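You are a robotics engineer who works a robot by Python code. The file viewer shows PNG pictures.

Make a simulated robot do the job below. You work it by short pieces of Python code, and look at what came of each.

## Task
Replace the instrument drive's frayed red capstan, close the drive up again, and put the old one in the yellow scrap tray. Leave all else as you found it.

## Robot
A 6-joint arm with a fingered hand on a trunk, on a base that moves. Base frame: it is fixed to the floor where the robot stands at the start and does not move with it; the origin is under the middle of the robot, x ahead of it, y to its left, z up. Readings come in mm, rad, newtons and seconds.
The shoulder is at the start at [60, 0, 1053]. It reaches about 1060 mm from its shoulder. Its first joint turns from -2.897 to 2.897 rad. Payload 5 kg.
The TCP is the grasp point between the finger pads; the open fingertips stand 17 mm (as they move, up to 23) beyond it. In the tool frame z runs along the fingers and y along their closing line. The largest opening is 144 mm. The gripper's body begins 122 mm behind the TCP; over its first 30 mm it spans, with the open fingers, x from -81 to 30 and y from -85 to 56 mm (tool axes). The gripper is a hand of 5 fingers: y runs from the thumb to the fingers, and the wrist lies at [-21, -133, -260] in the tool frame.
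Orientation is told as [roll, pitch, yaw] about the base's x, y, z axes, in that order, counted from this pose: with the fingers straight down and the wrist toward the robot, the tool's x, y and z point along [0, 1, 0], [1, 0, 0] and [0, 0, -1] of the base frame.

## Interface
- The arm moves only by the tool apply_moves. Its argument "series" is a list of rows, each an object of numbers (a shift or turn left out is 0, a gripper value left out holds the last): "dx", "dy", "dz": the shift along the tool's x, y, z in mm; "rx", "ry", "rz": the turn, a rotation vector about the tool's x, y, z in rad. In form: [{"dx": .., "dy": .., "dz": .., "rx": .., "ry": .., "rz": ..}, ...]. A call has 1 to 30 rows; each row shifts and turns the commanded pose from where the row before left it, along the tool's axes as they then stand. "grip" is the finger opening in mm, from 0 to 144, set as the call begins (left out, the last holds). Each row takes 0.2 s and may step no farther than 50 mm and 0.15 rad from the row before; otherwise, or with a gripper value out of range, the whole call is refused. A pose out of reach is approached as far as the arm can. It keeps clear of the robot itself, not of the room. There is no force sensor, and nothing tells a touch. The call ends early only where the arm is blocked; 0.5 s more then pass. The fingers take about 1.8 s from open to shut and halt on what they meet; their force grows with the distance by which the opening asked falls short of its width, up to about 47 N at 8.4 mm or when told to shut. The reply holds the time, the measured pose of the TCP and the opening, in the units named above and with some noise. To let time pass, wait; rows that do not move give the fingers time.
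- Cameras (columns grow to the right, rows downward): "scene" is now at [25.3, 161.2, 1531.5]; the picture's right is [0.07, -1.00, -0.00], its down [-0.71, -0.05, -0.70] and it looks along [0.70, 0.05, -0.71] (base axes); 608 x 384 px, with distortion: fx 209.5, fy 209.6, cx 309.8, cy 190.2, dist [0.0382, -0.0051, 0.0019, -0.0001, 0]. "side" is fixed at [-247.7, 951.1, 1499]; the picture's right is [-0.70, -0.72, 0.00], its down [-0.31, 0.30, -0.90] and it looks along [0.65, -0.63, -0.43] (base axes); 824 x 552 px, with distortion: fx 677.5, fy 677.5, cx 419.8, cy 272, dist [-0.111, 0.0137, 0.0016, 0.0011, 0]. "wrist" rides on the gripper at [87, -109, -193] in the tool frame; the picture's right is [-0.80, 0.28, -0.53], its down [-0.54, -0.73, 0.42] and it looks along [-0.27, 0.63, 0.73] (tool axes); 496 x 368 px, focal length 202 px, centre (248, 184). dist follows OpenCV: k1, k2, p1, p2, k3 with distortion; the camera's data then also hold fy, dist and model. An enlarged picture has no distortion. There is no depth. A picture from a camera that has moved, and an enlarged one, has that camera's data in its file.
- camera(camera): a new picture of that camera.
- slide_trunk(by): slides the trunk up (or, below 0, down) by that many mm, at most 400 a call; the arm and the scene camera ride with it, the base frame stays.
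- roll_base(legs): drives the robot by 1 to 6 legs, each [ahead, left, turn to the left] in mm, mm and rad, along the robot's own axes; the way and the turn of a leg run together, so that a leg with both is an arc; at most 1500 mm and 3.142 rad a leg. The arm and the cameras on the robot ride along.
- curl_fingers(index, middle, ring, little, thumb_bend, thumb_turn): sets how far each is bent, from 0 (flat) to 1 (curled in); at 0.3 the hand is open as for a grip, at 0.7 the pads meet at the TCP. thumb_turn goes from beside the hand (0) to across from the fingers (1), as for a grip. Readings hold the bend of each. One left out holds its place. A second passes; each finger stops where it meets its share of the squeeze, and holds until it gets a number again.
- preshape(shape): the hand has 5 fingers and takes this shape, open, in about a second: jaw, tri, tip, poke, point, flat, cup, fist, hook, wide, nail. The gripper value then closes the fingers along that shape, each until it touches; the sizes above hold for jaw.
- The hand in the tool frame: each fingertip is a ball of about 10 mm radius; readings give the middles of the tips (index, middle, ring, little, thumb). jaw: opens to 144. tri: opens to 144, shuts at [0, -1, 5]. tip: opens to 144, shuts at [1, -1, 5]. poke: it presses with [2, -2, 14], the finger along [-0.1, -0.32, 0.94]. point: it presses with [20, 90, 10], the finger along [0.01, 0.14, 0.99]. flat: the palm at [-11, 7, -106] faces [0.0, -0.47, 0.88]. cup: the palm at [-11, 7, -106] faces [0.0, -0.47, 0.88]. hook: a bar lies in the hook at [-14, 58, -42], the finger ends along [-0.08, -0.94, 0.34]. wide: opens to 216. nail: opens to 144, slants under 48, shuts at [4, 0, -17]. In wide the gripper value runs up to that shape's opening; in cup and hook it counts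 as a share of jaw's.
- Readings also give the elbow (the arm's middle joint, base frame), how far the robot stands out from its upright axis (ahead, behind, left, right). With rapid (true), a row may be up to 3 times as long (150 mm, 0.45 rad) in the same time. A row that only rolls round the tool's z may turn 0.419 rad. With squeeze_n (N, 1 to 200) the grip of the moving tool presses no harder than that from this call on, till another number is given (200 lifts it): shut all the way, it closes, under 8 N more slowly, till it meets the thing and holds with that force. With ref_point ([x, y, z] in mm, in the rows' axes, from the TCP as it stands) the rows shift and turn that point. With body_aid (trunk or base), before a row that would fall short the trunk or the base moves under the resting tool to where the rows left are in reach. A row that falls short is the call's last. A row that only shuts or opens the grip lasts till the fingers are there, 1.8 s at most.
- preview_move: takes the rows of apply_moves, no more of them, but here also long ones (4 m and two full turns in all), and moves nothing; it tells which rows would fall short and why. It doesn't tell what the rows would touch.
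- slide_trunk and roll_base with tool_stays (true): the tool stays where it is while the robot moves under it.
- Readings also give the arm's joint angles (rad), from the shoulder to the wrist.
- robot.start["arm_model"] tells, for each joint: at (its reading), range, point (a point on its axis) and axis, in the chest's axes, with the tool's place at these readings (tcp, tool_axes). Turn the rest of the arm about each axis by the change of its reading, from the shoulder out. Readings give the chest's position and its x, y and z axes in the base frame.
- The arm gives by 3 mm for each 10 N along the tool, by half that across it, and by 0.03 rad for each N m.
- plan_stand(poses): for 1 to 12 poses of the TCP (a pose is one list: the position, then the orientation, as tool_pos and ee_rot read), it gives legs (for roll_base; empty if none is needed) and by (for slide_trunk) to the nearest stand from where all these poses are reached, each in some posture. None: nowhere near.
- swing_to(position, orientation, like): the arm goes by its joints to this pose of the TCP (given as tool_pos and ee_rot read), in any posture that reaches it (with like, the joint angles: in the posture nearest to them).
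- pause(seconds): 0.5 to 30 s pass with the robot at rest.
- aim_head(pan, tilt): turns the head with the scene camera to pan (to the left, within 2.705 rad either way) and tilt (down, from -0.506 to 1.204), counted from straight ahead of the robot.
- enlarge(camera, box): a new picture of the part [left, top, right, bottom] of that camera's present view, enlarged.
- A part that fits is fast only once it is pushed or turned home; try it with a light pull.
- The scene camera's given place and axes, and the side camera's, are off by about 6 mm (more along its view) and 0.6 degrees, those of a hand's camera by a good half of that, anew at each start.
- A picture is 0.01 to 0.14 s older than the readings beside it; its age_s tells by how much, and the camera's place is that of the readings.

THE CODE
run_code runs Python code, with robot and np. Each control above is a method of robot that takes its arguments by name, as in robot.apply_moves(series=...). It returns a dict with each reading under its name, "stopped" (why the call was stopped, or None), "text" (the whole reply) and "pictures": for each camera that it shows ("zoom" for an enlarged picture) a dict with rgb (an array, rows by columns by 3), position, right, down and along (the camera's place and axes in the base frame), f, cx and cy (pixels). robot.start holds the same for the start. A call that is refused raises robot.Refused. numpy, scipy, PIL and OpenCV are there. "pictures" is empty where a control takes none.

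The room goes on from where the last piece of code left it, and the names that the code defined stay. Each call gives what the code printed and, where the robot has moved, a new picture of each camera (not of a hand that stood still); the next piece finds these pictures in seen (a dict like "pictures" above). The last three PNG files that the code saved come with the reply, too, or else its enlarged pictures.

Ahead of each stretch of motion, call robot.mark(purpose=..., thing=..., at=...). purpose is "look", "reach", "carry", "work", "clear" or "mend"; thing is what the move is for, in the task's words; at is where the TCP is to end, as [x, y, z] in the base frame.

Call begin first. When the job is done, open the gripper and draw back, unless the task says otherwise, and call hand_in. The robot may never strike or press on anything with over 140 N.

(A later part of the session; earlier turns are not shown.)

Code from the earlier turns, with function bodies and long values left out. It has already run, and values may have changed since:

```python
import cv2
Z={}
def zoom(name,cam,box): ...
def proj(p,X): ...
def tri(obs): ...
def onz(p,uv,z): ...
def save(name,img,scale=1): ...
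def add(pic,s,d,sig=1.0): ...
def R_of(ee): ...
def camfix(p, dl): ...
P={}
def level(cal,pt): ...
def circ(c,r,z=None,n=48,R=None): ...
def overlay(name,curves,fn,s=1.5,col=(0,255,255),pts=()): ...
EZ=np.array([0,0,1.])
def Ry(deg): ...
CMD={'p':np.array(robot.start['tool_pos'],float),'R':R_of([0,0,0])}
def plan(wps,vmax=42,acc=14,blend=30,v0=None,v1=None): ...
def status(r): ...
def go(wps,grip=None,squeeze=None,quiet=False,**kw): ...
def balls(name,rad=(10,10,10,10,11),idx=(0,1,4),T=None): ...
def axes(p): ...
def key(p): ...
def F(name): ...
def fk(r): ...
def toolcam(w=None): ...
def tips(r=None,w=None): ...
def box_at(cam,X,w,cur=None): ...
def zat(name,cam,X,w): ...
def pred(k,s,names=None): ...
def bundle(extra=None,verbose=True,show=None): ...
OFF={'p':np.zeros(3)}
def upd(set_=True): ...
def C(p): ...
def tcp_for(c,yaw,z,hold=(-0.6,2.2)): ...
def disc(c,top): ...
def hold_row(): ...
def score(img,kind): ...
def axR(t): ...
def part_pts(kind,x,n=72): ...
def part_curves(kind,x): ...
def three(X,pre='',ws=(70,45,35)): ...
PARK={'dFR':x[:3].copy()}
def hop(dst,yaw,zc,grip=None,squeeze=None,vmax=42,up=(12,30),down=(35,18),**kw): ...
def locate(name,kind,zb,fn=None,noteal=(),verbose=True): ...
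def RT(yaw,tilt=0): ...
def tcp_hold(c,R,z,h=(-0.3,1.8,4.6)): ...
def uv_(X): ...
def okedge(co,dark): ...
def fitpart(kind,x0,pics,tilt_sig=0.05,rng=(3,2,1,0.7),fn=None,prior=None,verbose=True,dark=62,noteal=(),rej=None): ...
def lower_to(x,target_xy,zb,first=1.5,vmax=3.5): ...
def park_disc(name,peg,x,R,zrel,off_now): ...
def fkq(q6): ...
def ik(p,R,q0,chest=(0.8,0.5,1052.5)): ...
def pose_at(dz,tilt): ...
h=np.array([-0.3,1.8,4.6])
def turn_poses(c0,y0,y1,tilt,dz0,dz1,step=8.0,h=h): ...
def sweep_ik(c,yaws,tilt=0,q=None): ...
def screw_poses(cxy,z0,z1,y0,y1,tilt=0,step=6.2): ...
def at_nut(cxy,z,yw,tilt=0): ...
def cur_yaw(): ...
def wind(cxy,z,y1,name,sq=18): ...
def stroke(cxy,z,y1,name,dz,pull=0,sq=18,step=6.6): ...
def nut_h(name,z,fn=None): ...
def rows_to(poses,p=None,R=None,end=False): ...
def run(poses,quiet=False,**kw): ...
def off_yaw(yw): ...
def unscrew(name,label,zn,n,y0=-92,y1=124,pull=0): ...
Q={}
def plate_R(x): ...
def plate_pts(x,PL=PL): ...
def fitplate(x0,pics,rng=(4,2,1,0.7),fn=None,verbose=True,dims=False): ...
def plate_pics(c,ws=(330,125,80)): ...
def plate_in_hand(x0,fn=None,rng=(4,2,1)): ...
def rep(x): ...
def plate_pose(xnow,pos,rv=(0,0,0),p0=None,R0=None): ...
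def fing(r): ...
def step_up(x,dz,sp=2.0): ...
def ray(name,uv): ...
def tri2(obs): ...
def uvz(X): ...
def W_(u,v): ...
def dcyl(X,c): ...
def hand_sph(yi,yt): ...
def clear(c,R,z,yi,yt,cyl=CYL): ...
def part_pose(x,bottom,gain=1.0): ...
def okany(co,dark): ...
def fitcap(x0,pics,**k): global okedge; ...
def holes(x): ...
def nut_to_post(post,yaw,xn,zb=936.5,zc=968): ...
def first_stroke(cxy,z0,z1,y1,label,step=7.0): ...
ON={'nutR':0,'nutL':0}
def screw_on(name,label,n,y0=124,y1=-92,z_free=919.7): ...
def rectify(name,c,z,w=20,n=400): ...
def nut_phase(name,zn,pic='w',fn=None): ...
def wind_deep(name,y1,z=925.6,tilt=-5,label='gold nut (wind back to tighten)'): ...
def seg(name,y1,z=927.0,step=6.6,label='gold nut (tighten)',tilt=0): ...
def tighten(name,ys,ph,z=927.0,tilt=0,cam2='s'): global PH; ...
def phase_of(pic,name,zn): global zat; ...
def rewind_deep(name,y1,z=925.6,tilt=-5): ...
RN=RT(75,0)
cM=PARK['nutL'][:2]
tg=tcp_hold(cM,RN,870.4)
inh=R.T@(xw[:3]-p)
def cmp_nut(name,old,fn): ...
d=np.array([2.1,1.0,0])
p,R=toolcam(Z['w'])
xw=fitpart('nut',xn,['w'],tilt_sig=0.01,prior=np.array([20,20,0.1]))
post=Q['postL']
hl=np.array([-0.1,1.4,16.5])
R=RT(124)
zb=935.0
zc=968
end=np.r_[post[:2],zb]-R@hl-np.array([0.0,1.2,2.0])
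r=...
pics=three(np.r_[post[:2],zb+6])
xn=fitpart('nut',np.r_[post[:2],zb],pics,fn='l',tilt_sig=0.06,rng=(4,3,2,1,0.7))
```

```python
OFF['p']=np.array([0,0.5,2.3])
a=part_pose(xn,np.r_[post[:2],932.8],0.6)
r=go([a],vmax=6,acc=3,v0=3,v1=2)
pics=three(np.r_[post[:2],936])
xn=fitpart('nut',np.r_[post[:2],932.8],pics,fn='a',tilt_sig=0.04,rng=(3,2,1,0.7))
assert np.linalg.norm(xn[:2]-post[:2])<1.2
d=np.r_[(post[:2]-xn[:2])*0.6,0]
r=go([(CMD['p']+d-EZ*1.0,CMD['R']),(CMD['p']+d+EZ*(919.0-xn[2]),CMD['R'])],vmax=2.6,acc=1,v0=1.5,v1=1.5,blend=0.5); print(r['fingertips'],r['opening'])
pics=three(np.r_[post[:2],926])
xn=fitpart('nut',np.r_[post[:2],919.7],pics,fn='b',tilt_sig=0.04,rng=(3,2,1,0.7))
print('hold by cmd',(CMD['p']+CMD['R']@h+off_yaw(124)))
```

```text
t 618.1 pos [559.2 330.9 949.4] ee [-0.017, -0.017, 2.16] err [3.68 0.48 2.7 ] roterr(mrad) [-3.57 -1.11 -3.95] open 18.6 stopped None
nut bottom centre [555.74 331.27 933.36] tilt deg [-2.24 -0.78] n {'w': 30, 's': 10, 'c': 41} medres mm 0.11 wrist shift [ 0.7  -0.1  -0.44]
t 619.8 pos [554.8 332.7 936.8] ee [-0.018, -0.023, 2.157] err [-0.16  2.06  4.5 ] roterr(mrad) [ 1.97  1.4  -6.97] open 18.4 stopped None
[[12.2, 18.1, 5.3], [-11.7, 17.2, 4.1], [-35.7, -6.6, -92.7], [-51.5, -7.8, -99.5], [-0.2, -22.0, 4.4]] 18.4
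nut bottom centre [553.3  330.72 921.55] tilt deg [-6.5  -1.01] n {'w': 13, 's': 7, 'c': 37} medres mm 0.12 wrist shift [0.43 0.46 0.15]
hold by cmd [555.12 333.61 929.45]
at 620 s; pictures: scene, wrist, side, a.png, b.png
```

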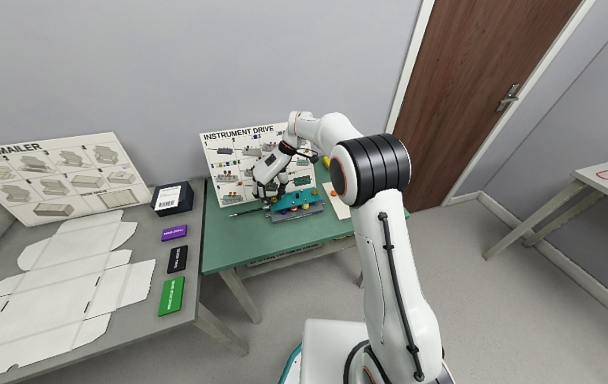

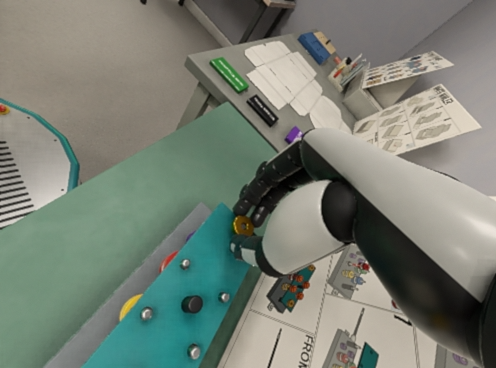

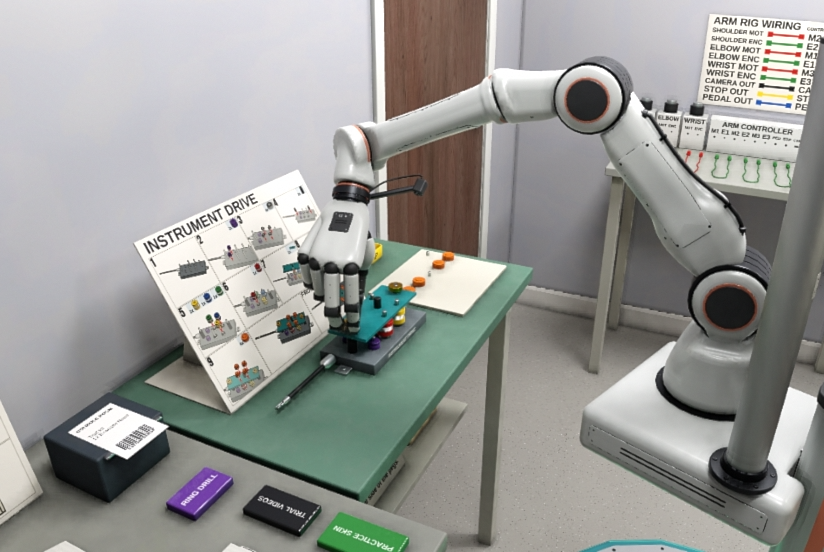

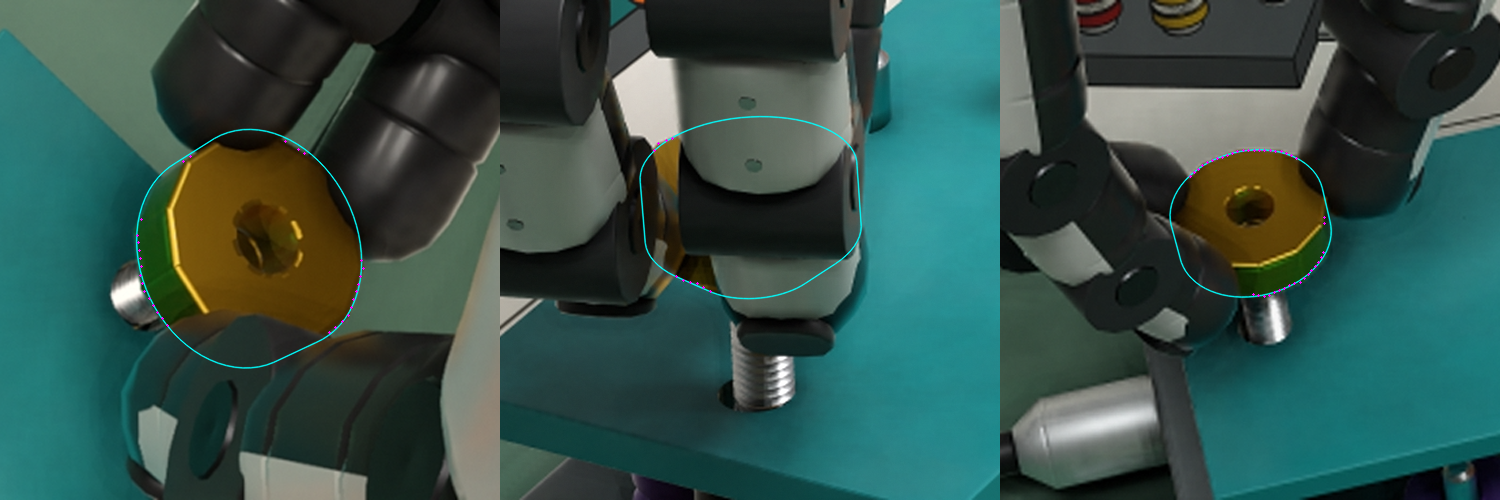

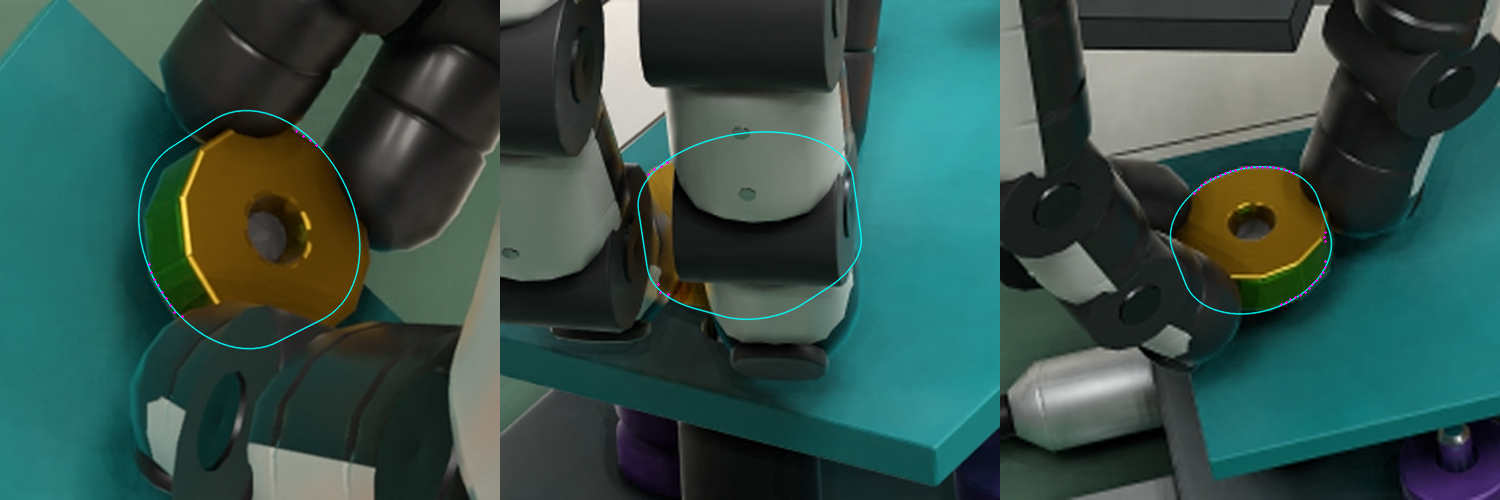

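```python
xs=fitpart('nut',np.r_[post[:2],920],['s','c'],tilt_sig=0.02,rng=(2,1,0.7),prior=np.array([.5,.5,20]))
r=first_stroke(P['nutL'],929.7,928.8,-92,'gold nut (screw on)'); ON['nutL']=216
x=nut_h('nutL',919,fn='l')
xs=fitpart('nut',np.r_[post[:2],919],['s','c'],tilt_sig=0.03,rng=(2,1,0.7),prior=np.array([.5,.5,20]))
```

```text
nut bottom centre [553.77 331.51 920.85] tilt deg [-1.63  1.61] n {'s': 7, 'c': 39} medres mm 0.1 wrist shift [0. 0. 0.]
t 623.7 pos [554.1 331.4 936.1] ee [0.002, 0.0, 0.214] err [2.02 0.43 3.93] roterr(mrad) [ 1.84 -0.04 -5.67] open 18.3 stopped None
t 627.3 pos [554.  333.1 935.5] ee [-0.003, -0.001, -1.613] err [0.42 1.53 3.83] roterr(mrad) [-0.99  2.56 -7.67] open 19.3 stopped None
[[12.1, 18.3, 5.0], [-11.3, 17.4, 4.8], [-35.7, -6.6, -92.7], [-51.5, -7.8, -99.5], [-0.2, -22.0, 4.4]] 19.3
nut bottom centre [555.23 332.11 919.03] tilt deg [-0.12  0.47] n {'w': 12, 's': 21, 'c': 7} medres mm 0.17 wrist shift [ 0.08 -0.01 -0.07]
nut bottom centre [554.85 332.42 919.22] tilt deg [-1.48  1.18] n {'s': 21, 'c': 7} medres mm 0.12 wrist shift [0. 0. 0.]
at 627 s; pictures: scene, wrist, side, l.png
```

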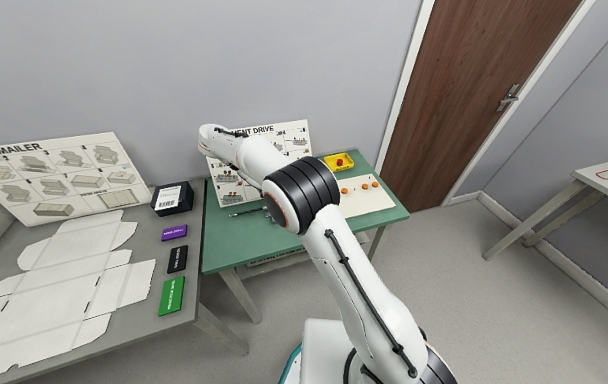

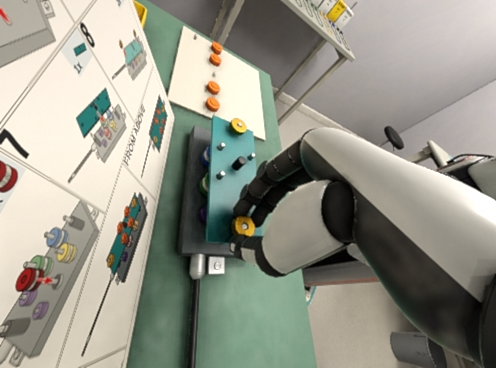

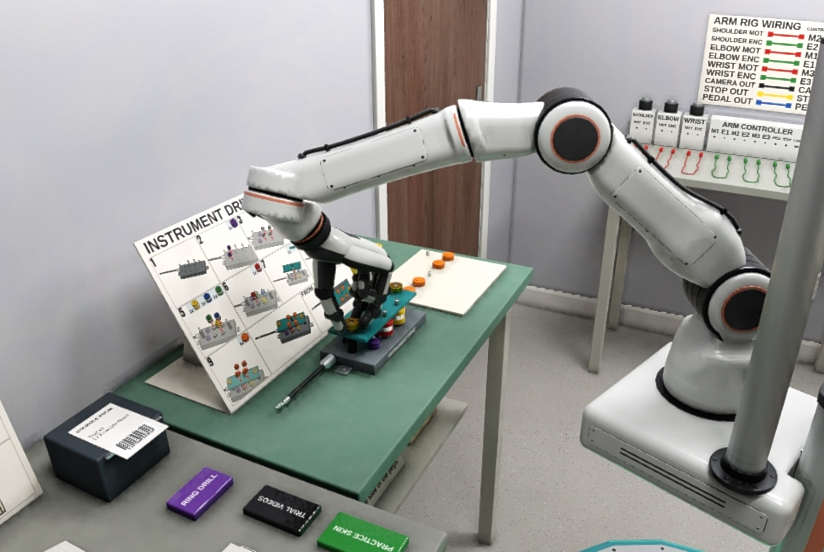

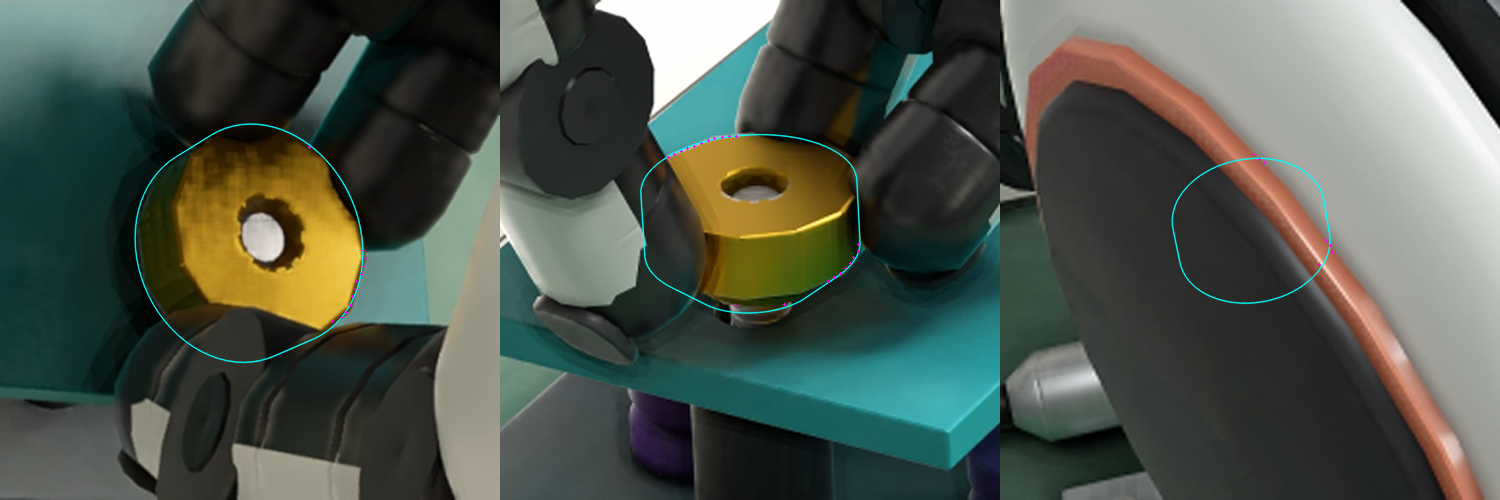

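```python
x=screw_on('nutL','gold nut (screw on)',3,z_free=919.85)
```

```text
t 635.0 pos [556. 331. 935.] ee [0.002, -0.003, 2.157] err [1.28 2.27 2.73] roterr(mrad) [ 1.27  2.86 -7.67] open 37.2 stopped None
nut bottom centre [554.59 331.43 919.26] tilt deg [-0.66  0.41] n {'w': 57, 's': 18, 'c': 60} medres mm 0.15 wrist shift [-0.65  0.76 -0.63]
t 636.5 pos [556.1 330.8 934.8] ee [0.004, -0.003, 2.155] err [1.38 2.07 2.53] roterr(mrad) [ 0.16  4.52 -9.66] open 21.6 stopped None
[[11.6, 18.6, 4.0], [-13.4, 18.0, 4.9], [-35.4, -10.1, -82.7], [-51.5, -11.5, -92.3], [0.7, -20.1, 2.3]]
t 642.9 pos [555.  332.5 934.8] ee [0.0, -0.002, -1.609] err [1.36 0.92 3.23] roterr(mrad) [-2.11 -0.4  -3.67] open 20.5 stopped None
[[11.6, 18.6, 4.0], [-13.4, 18.0, 4.9], [-35.1, -6.2, -92.3], [-53.3, -8.1, -99.7], [0.2, -20.3, 3.8]]
nut bottom centre [555.23 331.96 918.25] tilt deg [-0.12  0.36] n {'w': 14, 's': 17, 'c': 3} medres mm 0.14 wrist shift [-0.1  -0.16  0.01]
== turned 432 expected 918.35 measured 918.25 z err 3.2 open 20.5
t 650.7 pos [555.2 331.  934.1] ee [0.001, 0.002, 2.156] err [0.55 2.29 2.53] roterr(mrad) [-2.33 -0.75 -8.67] open 37.6 stopped None
nut bottom centre [554.73 331.45 918.36] tilt deg [-0.58  0.42] n {'w': 62, 's': 16, 'c': 61} medres mm 0.15 wrist shift [-0.4   0.74 -0.5 ]
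t 652.4 pos [555.3 330.8 933.1] ee [0.004, 0.001, 2.153] err [0.65 2.09 1.53] roterr(mrad) [ -3.16   2.3  -11.67] open 17.9 stopped None
[[13.2, 18.5, 5.8], [-13.1, 18.6, 4.6], [-35.0, -9.5, -87.5], [-51.0, -11.0, -96.5], [-0.6, -20.1, 3.9]]
t 658.9 pos [555.3 333.5 931.8] ee [0.001, 0.001, -1.612] err [1.7  2.   1.03] roterr(mrad) [ 0.85 -1.51 -6.67] open 16.0 stopped None
[[13.2, 18.5, 5.8], [-12.3, 18.0, 5.3], [-36.5, -5.8, -93.5], [-50.5, -6.4, -99.5], [-0.1, -21.2, 4.5]]
nut bottom centre [554.99 332.15 917.66] tilt deg [-0.11  0.19] n {'w': 16, 's': 16, 'c': 6} medres mm 0.22 wrist shift [-0.35  0.15 -0.18]
== turned 648 expected 917.6 measured 917.66 z err 1.0 open 16.0
t 666.6 pos [558.3 330.3 932. ] ee [0.0, -0.002, 2.164] err [3.61 1.61 1.23] roterr(mrad) [ 1.55  0.64 -0.67] open 36.7 stopped None
nut bottom centre [554.72 331.49 917.64] tilt deg [-0.64  0.33] n {'w': 58, 's': 15, 'c': 54} medres mm 0.16 wrist shift [ 0.58  0.73 -0.5 ]
t 668.3 pos [558.3 330.3 931.9] ee [0.003, -0.001, 2.159] err [3.61 1.61 1.13] roterr(mrad) [-0.95  2.57 -5.67] open 20.6 stopped None
[[13.1, 21.4, 5.2], [-11.9, 20.3, 4.7], [-35.0, -9.6, -86.5], [-51.7, -10.3, -95.1], [-0.1, -19.8, 3.7]]
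t 674.7 pos [554.  334.8 931.9] ee [0.002, 0.004, -1.611] err [0.41 3.25 1.83] roterr(mrad) [ 3.81 -2.62 -5.67] open 19.4 stopped None
[[13.2, 18.6, 4.9], [-12.7, 18.8, 3.9], [-34.7, -7.4, -92.9], [-51.7, -8.2, -99.9], [-1.0, -19.3, 3.8]]
nut bottom centre [555.25 332.14 916.74] tilt deg [-0.16  0.28] n {'w': 11, 's': 17, 'c': 6} medres mm 0.12 wrist shift [-0.03 -0.22  0.13]
== turned 864 expected 916.85 measured 916.74 z err 1.8 open 19.4
at 675 s; pictures: scene, wrist, side, a.png, b.png, c.png
```

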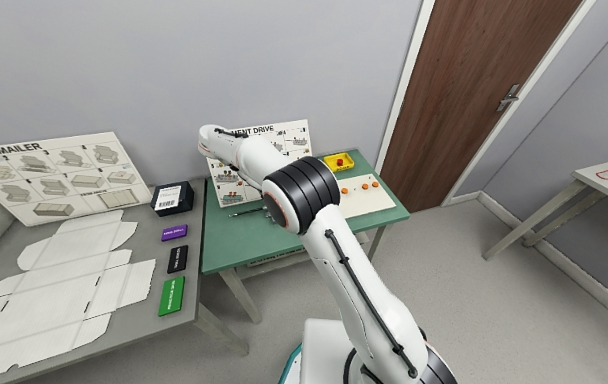

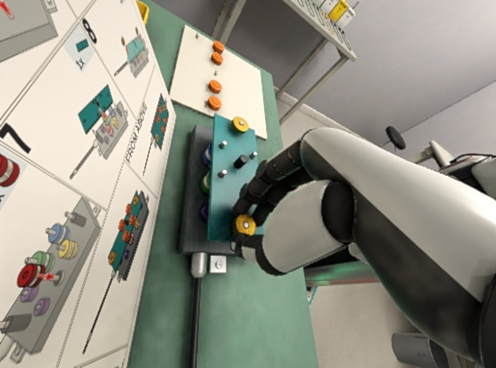

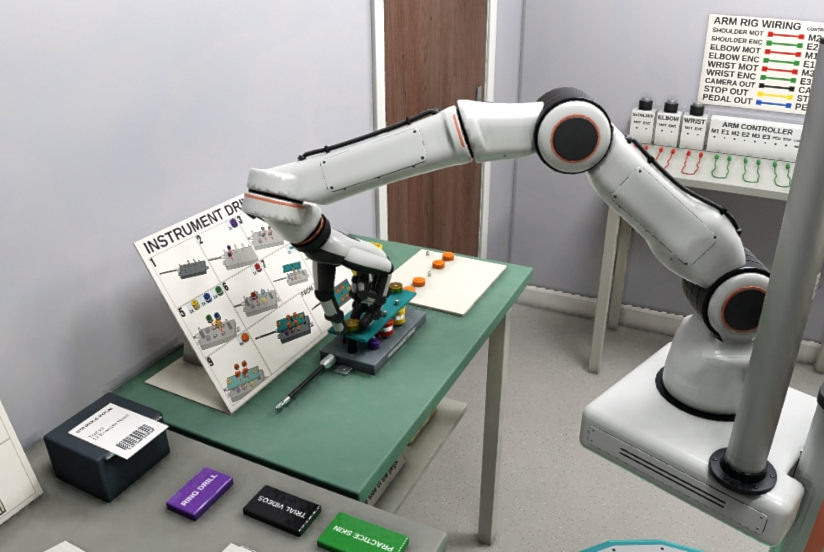

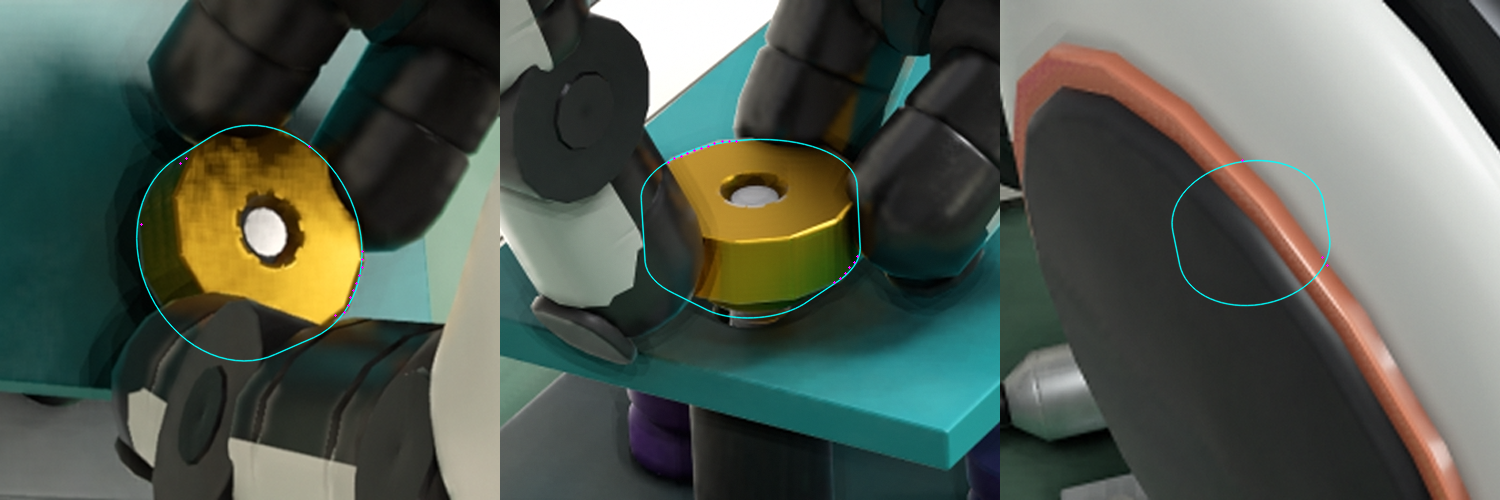

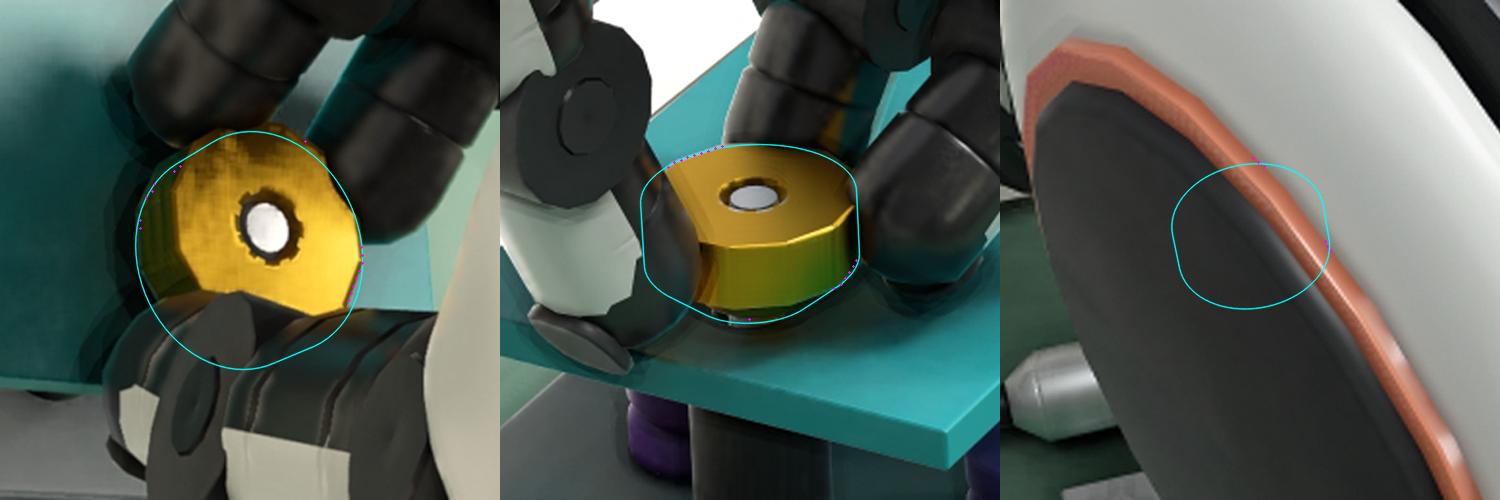

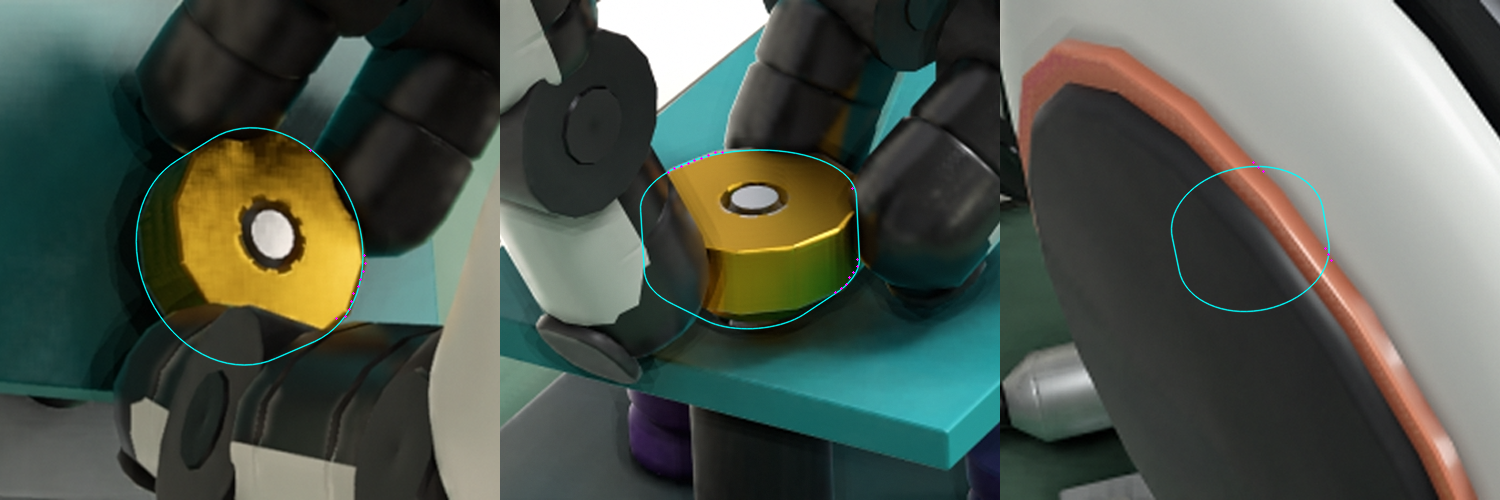

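```python
x=screw_on('nutL','gold nut (screw on)',2,z_free=919.85)
assert abs(x[2]-915.35)<0.6
wind(P['nutL'],927.0,124,'gold nut (screw on)')
x=nut_h('nutL',915.3)
r=run(hold_row()*2,grip=0,squeeze_n=20); print(r['fingertips'])
PH=[]; q=[nut_phase('nutL',915.3,k) for k in 'wc']; print(q)
r=seg('nutL',-56,step=7.9,label='gold nut (screw on)')
q2=[nut_phase('nutL',914.9,k) for k in 'ws']; print(q2); x=nut_h('nutL',914.8,fn='l')
for k in ['sd_n','sd_d','s']: fitpart('nut',np.r_[P['nutL'][:2],914.8],[k],tilt_sig=1e-3,prior=np.array([.05,.05,20]),rng=(1.5,1,0.7))
```

```text
t 682.5 pos [556.1 330.6 932.8] ee [0.0, -0.002, 2.163] err [1.4  1.86 2.73] roterr(mrad) [ 1.55  0.64 -1.67] open 35.2 stopped None
nut bottom centre [554.7  331.48 916.94] tilt deg [-0.51  0.38] n {'w': 44, 's': 16, 'c': 59} medres mm 0.14 wrist shift [ 0.61  0.91 -0.15]
t 684.1 pos [556.9 330.9 932.9] ee [0.003, -0.003, 2.16] err [2.2  2.16 2.83] roterr(mrad) [ 0.71  3.69 -4.66] open 18.5 stopped None
[[13.2, 18.4, 6.8], [-11.5, 17.5, 5.0], [-34.7, -8.7, -87.9], [-50.8, -9.7, -96.4], [-0.4, -21.8, 4.0]]
t 690.7 pos [554.8 333.2 932. ] ee [0.002, 0.001, -1.61] err [1.16 1.68 2.13] roterr(mrad) [ 0.82 -2.51 -4.67] open 17.9 stopped None
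[[12.3, 18.4, 6.2], [-11.5, 17.5, 5.0], [-35.5, -5.8, -93.2], [-53.2, -7.7, -100.4], [0.9, -20.7, 3.4]]
nut bottom centre [555.09 332.15 916.13] tilt deg [-0.13  0.14] n {'w': 17, 's': 17, 'c': 8} medres mm 0.14 wrist shift [-0.25 -0.12 -0.02]
== turned 1080 expected 916.1 measured 916.13 z err 2.1 open 17.9
t 698.5 pos [556.8 330.8 931.8] ee [0.001, 0.002, 2.156] err [2.14 2.1  1.93] roterr(mrad) [-2.33 -0.75 -8.67] open 35.7 stopped None
nut bottom centre [554.72 331.56 916.09] tilt deg [-0.52  0.39] n {'w': 44, 's': 14, 'c': 55} medres mm 0.14 wrist shift [ 0.56  0.86 -0.12]
t 700.1 pos [556.  330.1 933. ] ee [0.002, 0.0, 2.154] err [1.34 1.4  3.13] roterr(mrad) [ -1.22   1.19 -10.67] open 18.2 stopped None
[[13.2, 18.3, 6.1], [-13.1, 17.2, 4.9], [-35.1, -9.1, -88.2], [-52.1, -9.3, -96.0], [0.0, -20.5, 4.4]]
t 706.7 pos [555.5 332.5 931.3] ee [0.001, -0.007, -1.612] err [1.87 0.96 1.43] roterr(mrad) [-7.14 -1.21 -6.66] open 18.8 stopped None
[[12.6, 17.5, 5.3], [-13.1, 17.2, 4.9], [-35.0, -6.4, -93.4], [-52.9, -9.0, -99.4], [0.5, -20.5, 3.0]]
nut bottom centre [555.53 332.03 915.04] tilt deg [-0.12  0.03] n {'w': 22, 's': 17, 'c': 3} medres mm 0.17 wrist shift [ 0.29 -0.26 -0.53]
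== turned 1296 expected 915.35 measured 915.04 z err 1.4 open 18.8
t 714.5 pos [556.4 331.4 932. ] ee [0.004, -0.002, 2.156] err [1.7  2.73 2.13] roterr(mrad) [-0.67  3.96 -8.66] open 38.0 stopped None
nut bottom centre [554.76 331.55 915.4 ] tilt deg [-0.58  0.25] n {'w': 45, 's': 15, 'c': 55} medres mm 0.14 wrist shift [ 0.74  0.77 -0.36]
t 716.4 pos [556.  330.5 932.4] ee [0.002, -0.003, 2.155] err [1.3  1.83 2.53] roterr(mrad) [ 1.27  2.86 -9.67] open 18.8 stopped None
[[13.1, 18.1, 5.3], [-13.4, 19.2, 4.4], [-34.2, -8.9, -87.6], [-51.4, -8.6, -96.0], [0.9, -19.8, 4.1]]
[(np.float64(9.3), array([-0. , -0.6]), 729), (np.float64(10.1), array([0.2, 0.1]), 711)]
t 721.9 pos [554.2 333.3 931.5] ee [-0.006, 0.001, -0.986] err [1.39 1.54 1.63] roterr(mrad) [-2.61  5.07 -8.66] open 17.7 stopped None
    [13.1, 18.1, 5.3] [-12.1, 17.2, 6.1] [0.6, -21.2, 3.1]
[(np.float64(15.7), array([-0.7,  0.3]), 705), (np.float64(15.0), array([-0.4, -0.3]), 393)]
nut bottom centre [555.53 331.61 914.61] tilt deg [-0.09  0.31] n {'w': 9, 's': 19, 'c': 14} medres mm 0.23 wrist shift [-0.61 -0.24  0.24]
nut bottom centre [554.84 331.54 914.87] tilt deg [0. 0.] n {'sd_n': 56} medres mm 0.11 wrist shift [0. 0. 0.]
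nut bottom centre [554.85 331.55 914.78] tilt deg [0.   0.01] n {'sd_d': 60} medres mm 0.08 wrist shift [0. 0. 0.]
nut bottom centre [554.88 331.59 914.94] tilt deg [-0.    0.01] n {'s': 13} medres mm 0.13 wrist shift [0. 0. 0.]
at 722 s; pictures: scene, wrist, side, a.png, b.png, l.png
```

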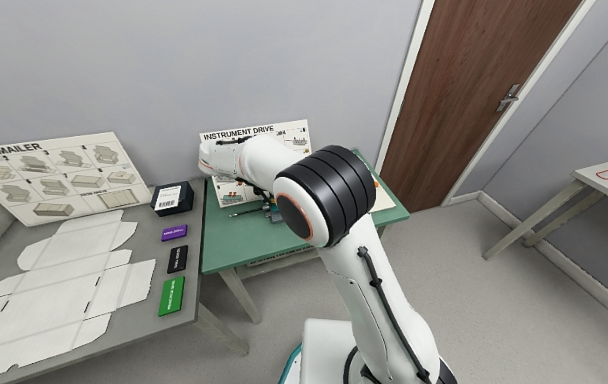

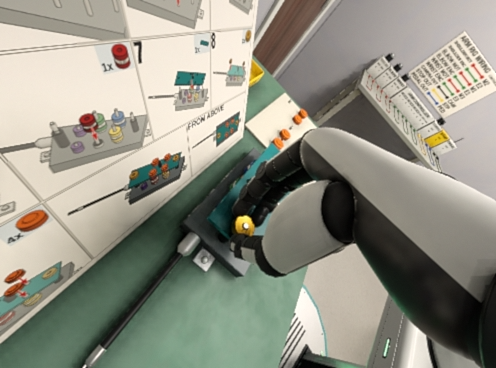

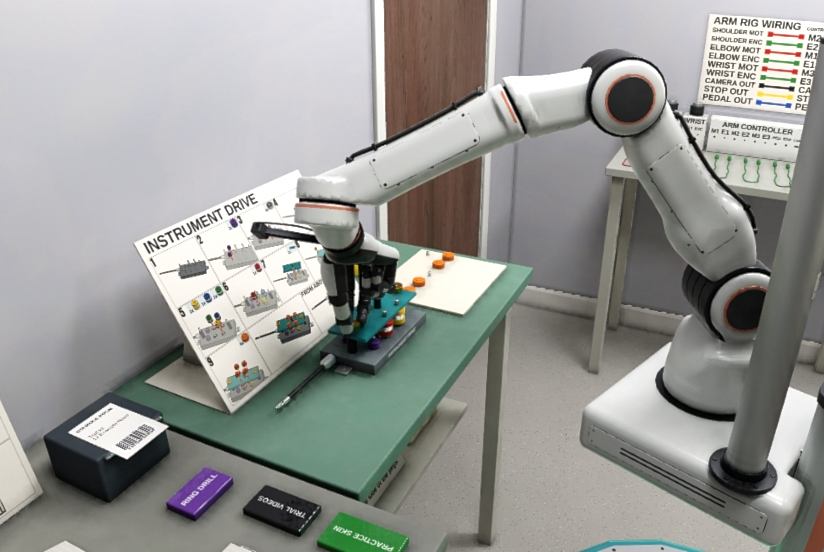

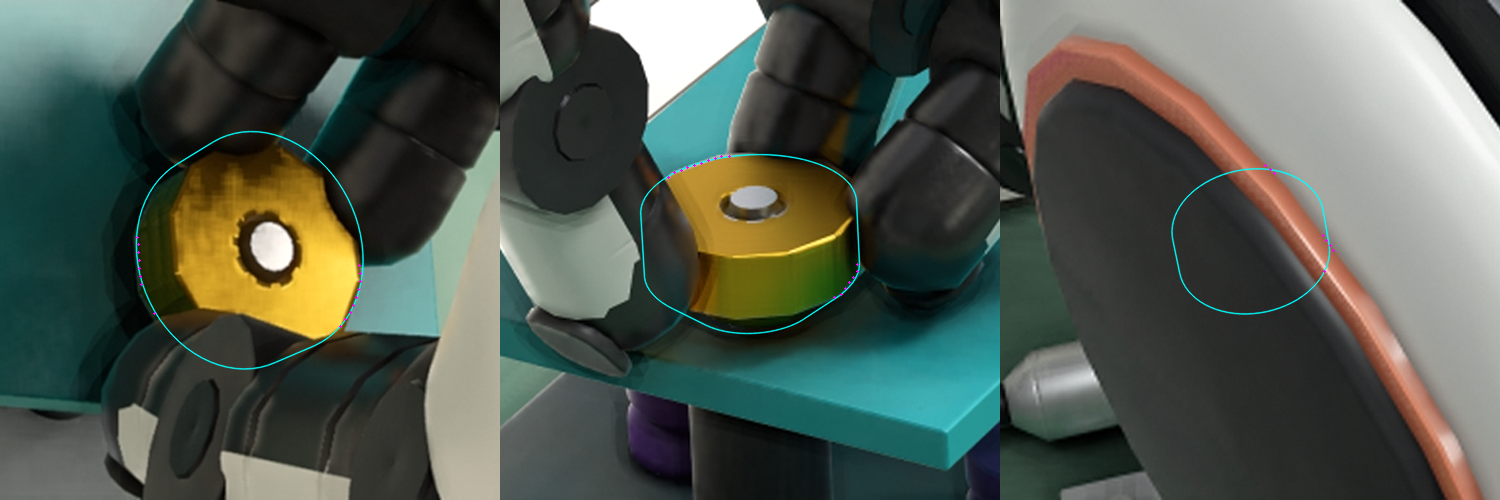

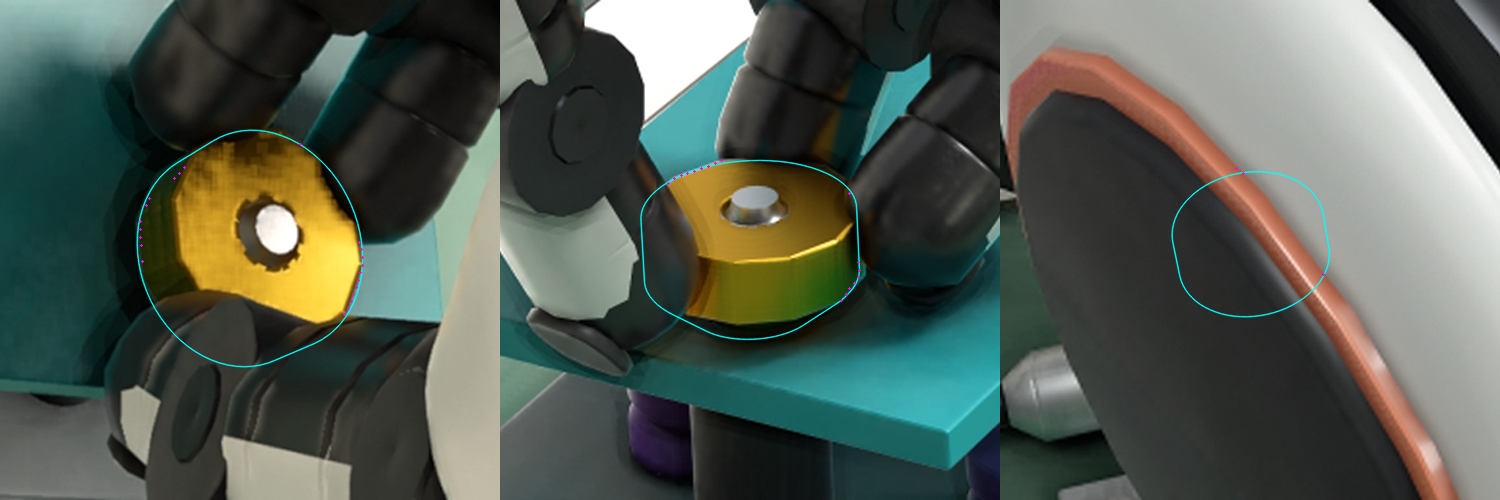

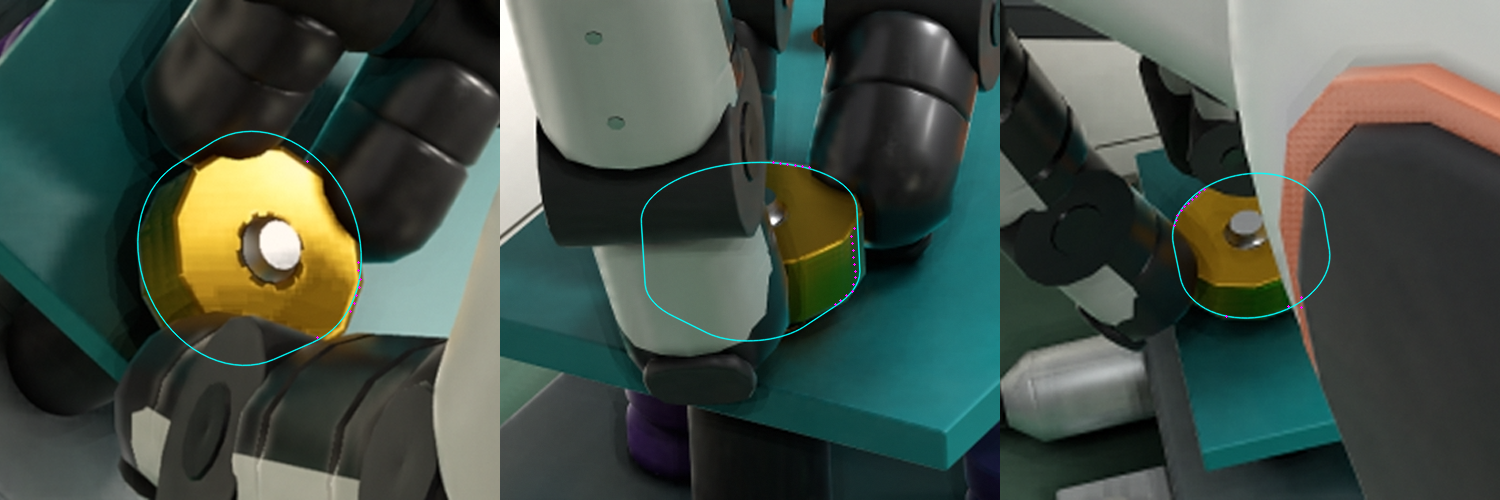

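```python
ph=tighten('nutL',(-74,-92),15.5)
for k in ['s']:
    zat('s','side',np.r_[P['nutL'][:2],923.5],30); fitpart('nut',np.r_[P['nutL'][:2],914.8],[k],tilt_sig=1e-3,prior=np.array([.05,.05,20]),rng=(1.5,1,0.7))
```

```text
t 723.4 pos [554.3 333.4 931.6] ee [0.002, 0.0, -1.298] err [1.14 1.69 1.73] roterr(mrad) [ 0.44 -2.4  -6.67] open 17.1 stopped None
    [13.1, 18.1, 5.3] [-12.1, 17.2, 6.1] [0.6, -21.2, 3.1]
yaw -74 hand 18.0 nut 15.0 (np.float64(0.5), array([-2.6, -0.4]), 732) (np.float64(4.4), array([ 0.2, -0.3]), 496)
t 724.9 pos [555.7 333.7 931.8] ee [-0.001, -0.004, -1.61] err [2.12 2.11 1.93] roterr(mrad) [-4.07  0.67 -4.67] open 17.9 stopped None
    [13.1, 18.1, 5.3] [-12.3, 19.6, 5.9] [-0.6, -21.1, 4.3]
yaw -92 hand 18.0 nut 16.0 (np.float64(14.5), array([-0.3,  0.7]), 711) (np.float64(14.3), array([ 0.4, -0.1]), 616)
nut bottom centre [554.86 331.56 914.81] tilt deg [-0.    0.01] n {'s': 12} medres mm 0.08 wrist shift [0. 0. 0.]
at 725 s; pictures: scene, wrist, side, ph.png
```

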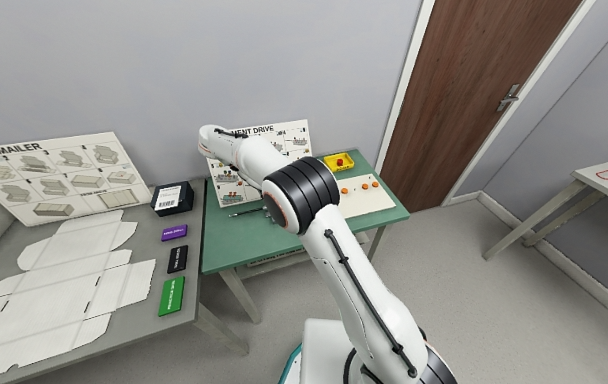

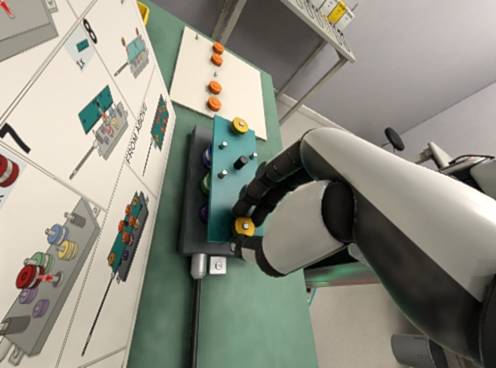

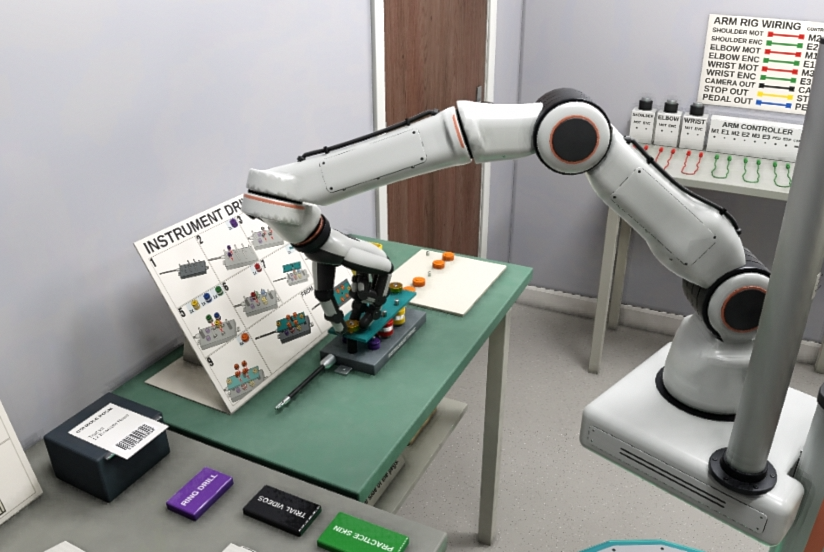

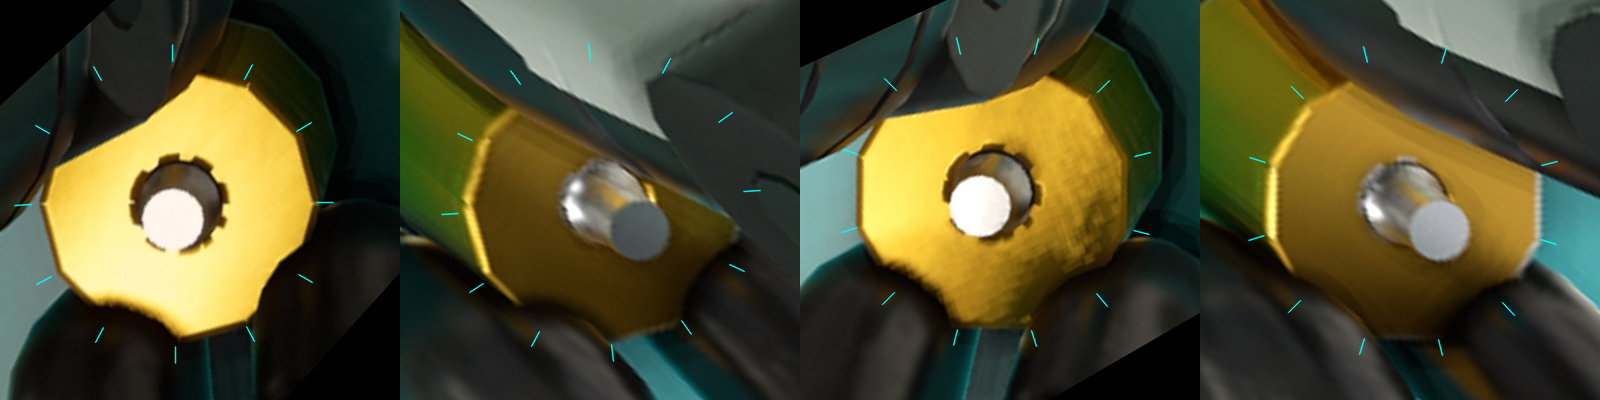

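```python
def rewind_deep2(name,y1,z=925.6,tilt=-5):
    c=P[name]; robot.mark(purpose='work',thing='gold nut (wind back to tighten)',at=[float(a) for a in at_nut(c,z,y1,tilt)[0]])
    run(hold_row(),grip=35,quiet=True)
    return run(screw_poses(c,927.6,z,cur_yaw(),y1,tilt=(0,tilt),step=8.3))
rewind_deep2('nutL',-46)
print([nut_phase('nutL',914.8,k) for k in 'w'])
r=run(hold_row()*2,grip=0,squeeze_n=25); print(r['fingertips'])
q=[nut_phase('nutL',914.8,k) for k in 'ws']; print(q)
ph=q[0][0]; PH=[]
for y in(-69,-92):
    d=cur_yaw()-y; r=seg('nutL',y,z=925.6,step=5,tilt=-5)
    q=[nut_phase('nutL',914.8,k) for k in 'ws']; print('hand',round(d,1),'nut',round((ph-q[0][0]+4)%30-4,1),q); ph=q[0][0]
save('ph',np.hstack(PH[-4:]))
zat('s','side',np.r_[P['nutL'][:2],923.5],30); _=fitpart('nut',np.r_[P['nutL'][:2],914.8],['s'],tilt_sig=1e-3,prior=np.array([.05,.05,20]),rng=(1.5,1,0.7))
```

```text
t 728.5 pos [553.2 334.8 929.8] ee [-0.004, -0.081, -0.806] err [0.89 2.79 1.46] roterr(mrad) [ 1.8   6.75 -2.98] open 35.6 stopped None
[(np.float64(14.6), array([0.4, 0.5]), 1132)]
t 730.2 pos [552.8 334.7 930. ] ee [-0.005, -0.078, -0.809] err [0.49 2.69 1.66] roterr(mrad) [ 3.28  9.54 -6.06] open 17.2 stopped None
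[[13.2, 19.0, 6.6], [-12.9, 18.5, 6.0], [-35.0, -9.5, -88.3], [-53.0, -8.9, -95.7], [1.0, -19.6, 3.9]]
[(np.float64(13.9), array([-0.4,  0.7]), 663), (np.float64(16.3), array([-0.4, -0.3]), 296)]
t 731.9 pos [553.2 334.  929.5] ee [0.001, -0.085, -1.207] err [0.24 1.9  1.14] roterr(mrad) [ 2.03  0.16 -3.11] open 17.2 stopped None
    [12.4, 17.8, 5.0] [-13.0, 19.6, 4.0] [-1.4, -19.6, 3.5]
hand 23.0 nut 8.4 [(np.float64(5.5), array([0.2, 2.1]), 730), (np.float64(6.5), array([-0.2,  0. ]), 432)]
t 733.6 pos [553.5 333.8 929.8] ee [0.001, -0.08, -1.607] err [-0.09  1.88  1.51] roterr(mrad) [ 6.9  -0.96 -1.59] open 17.1 stopped None
    [13.0, 16.8, 5.2] [-13.0, 19.6, 4.0] [-1.4, -19.6, 3.5]
hand 23.0 nut 14.4 [(np.float64(21.1), array([0.7, 0.3]), 607), (np.float64(19.7), array([-0.1,  0. ]), 610)]
nut bottom centre [554.86 331.56 914.7 ] tilt deg [-0.  0.] n {'s': 13} medres mm 0.05 wrist shift [0. 0. 0.]
at 734 s; pictures: scene, wrist, side, ph.png
```

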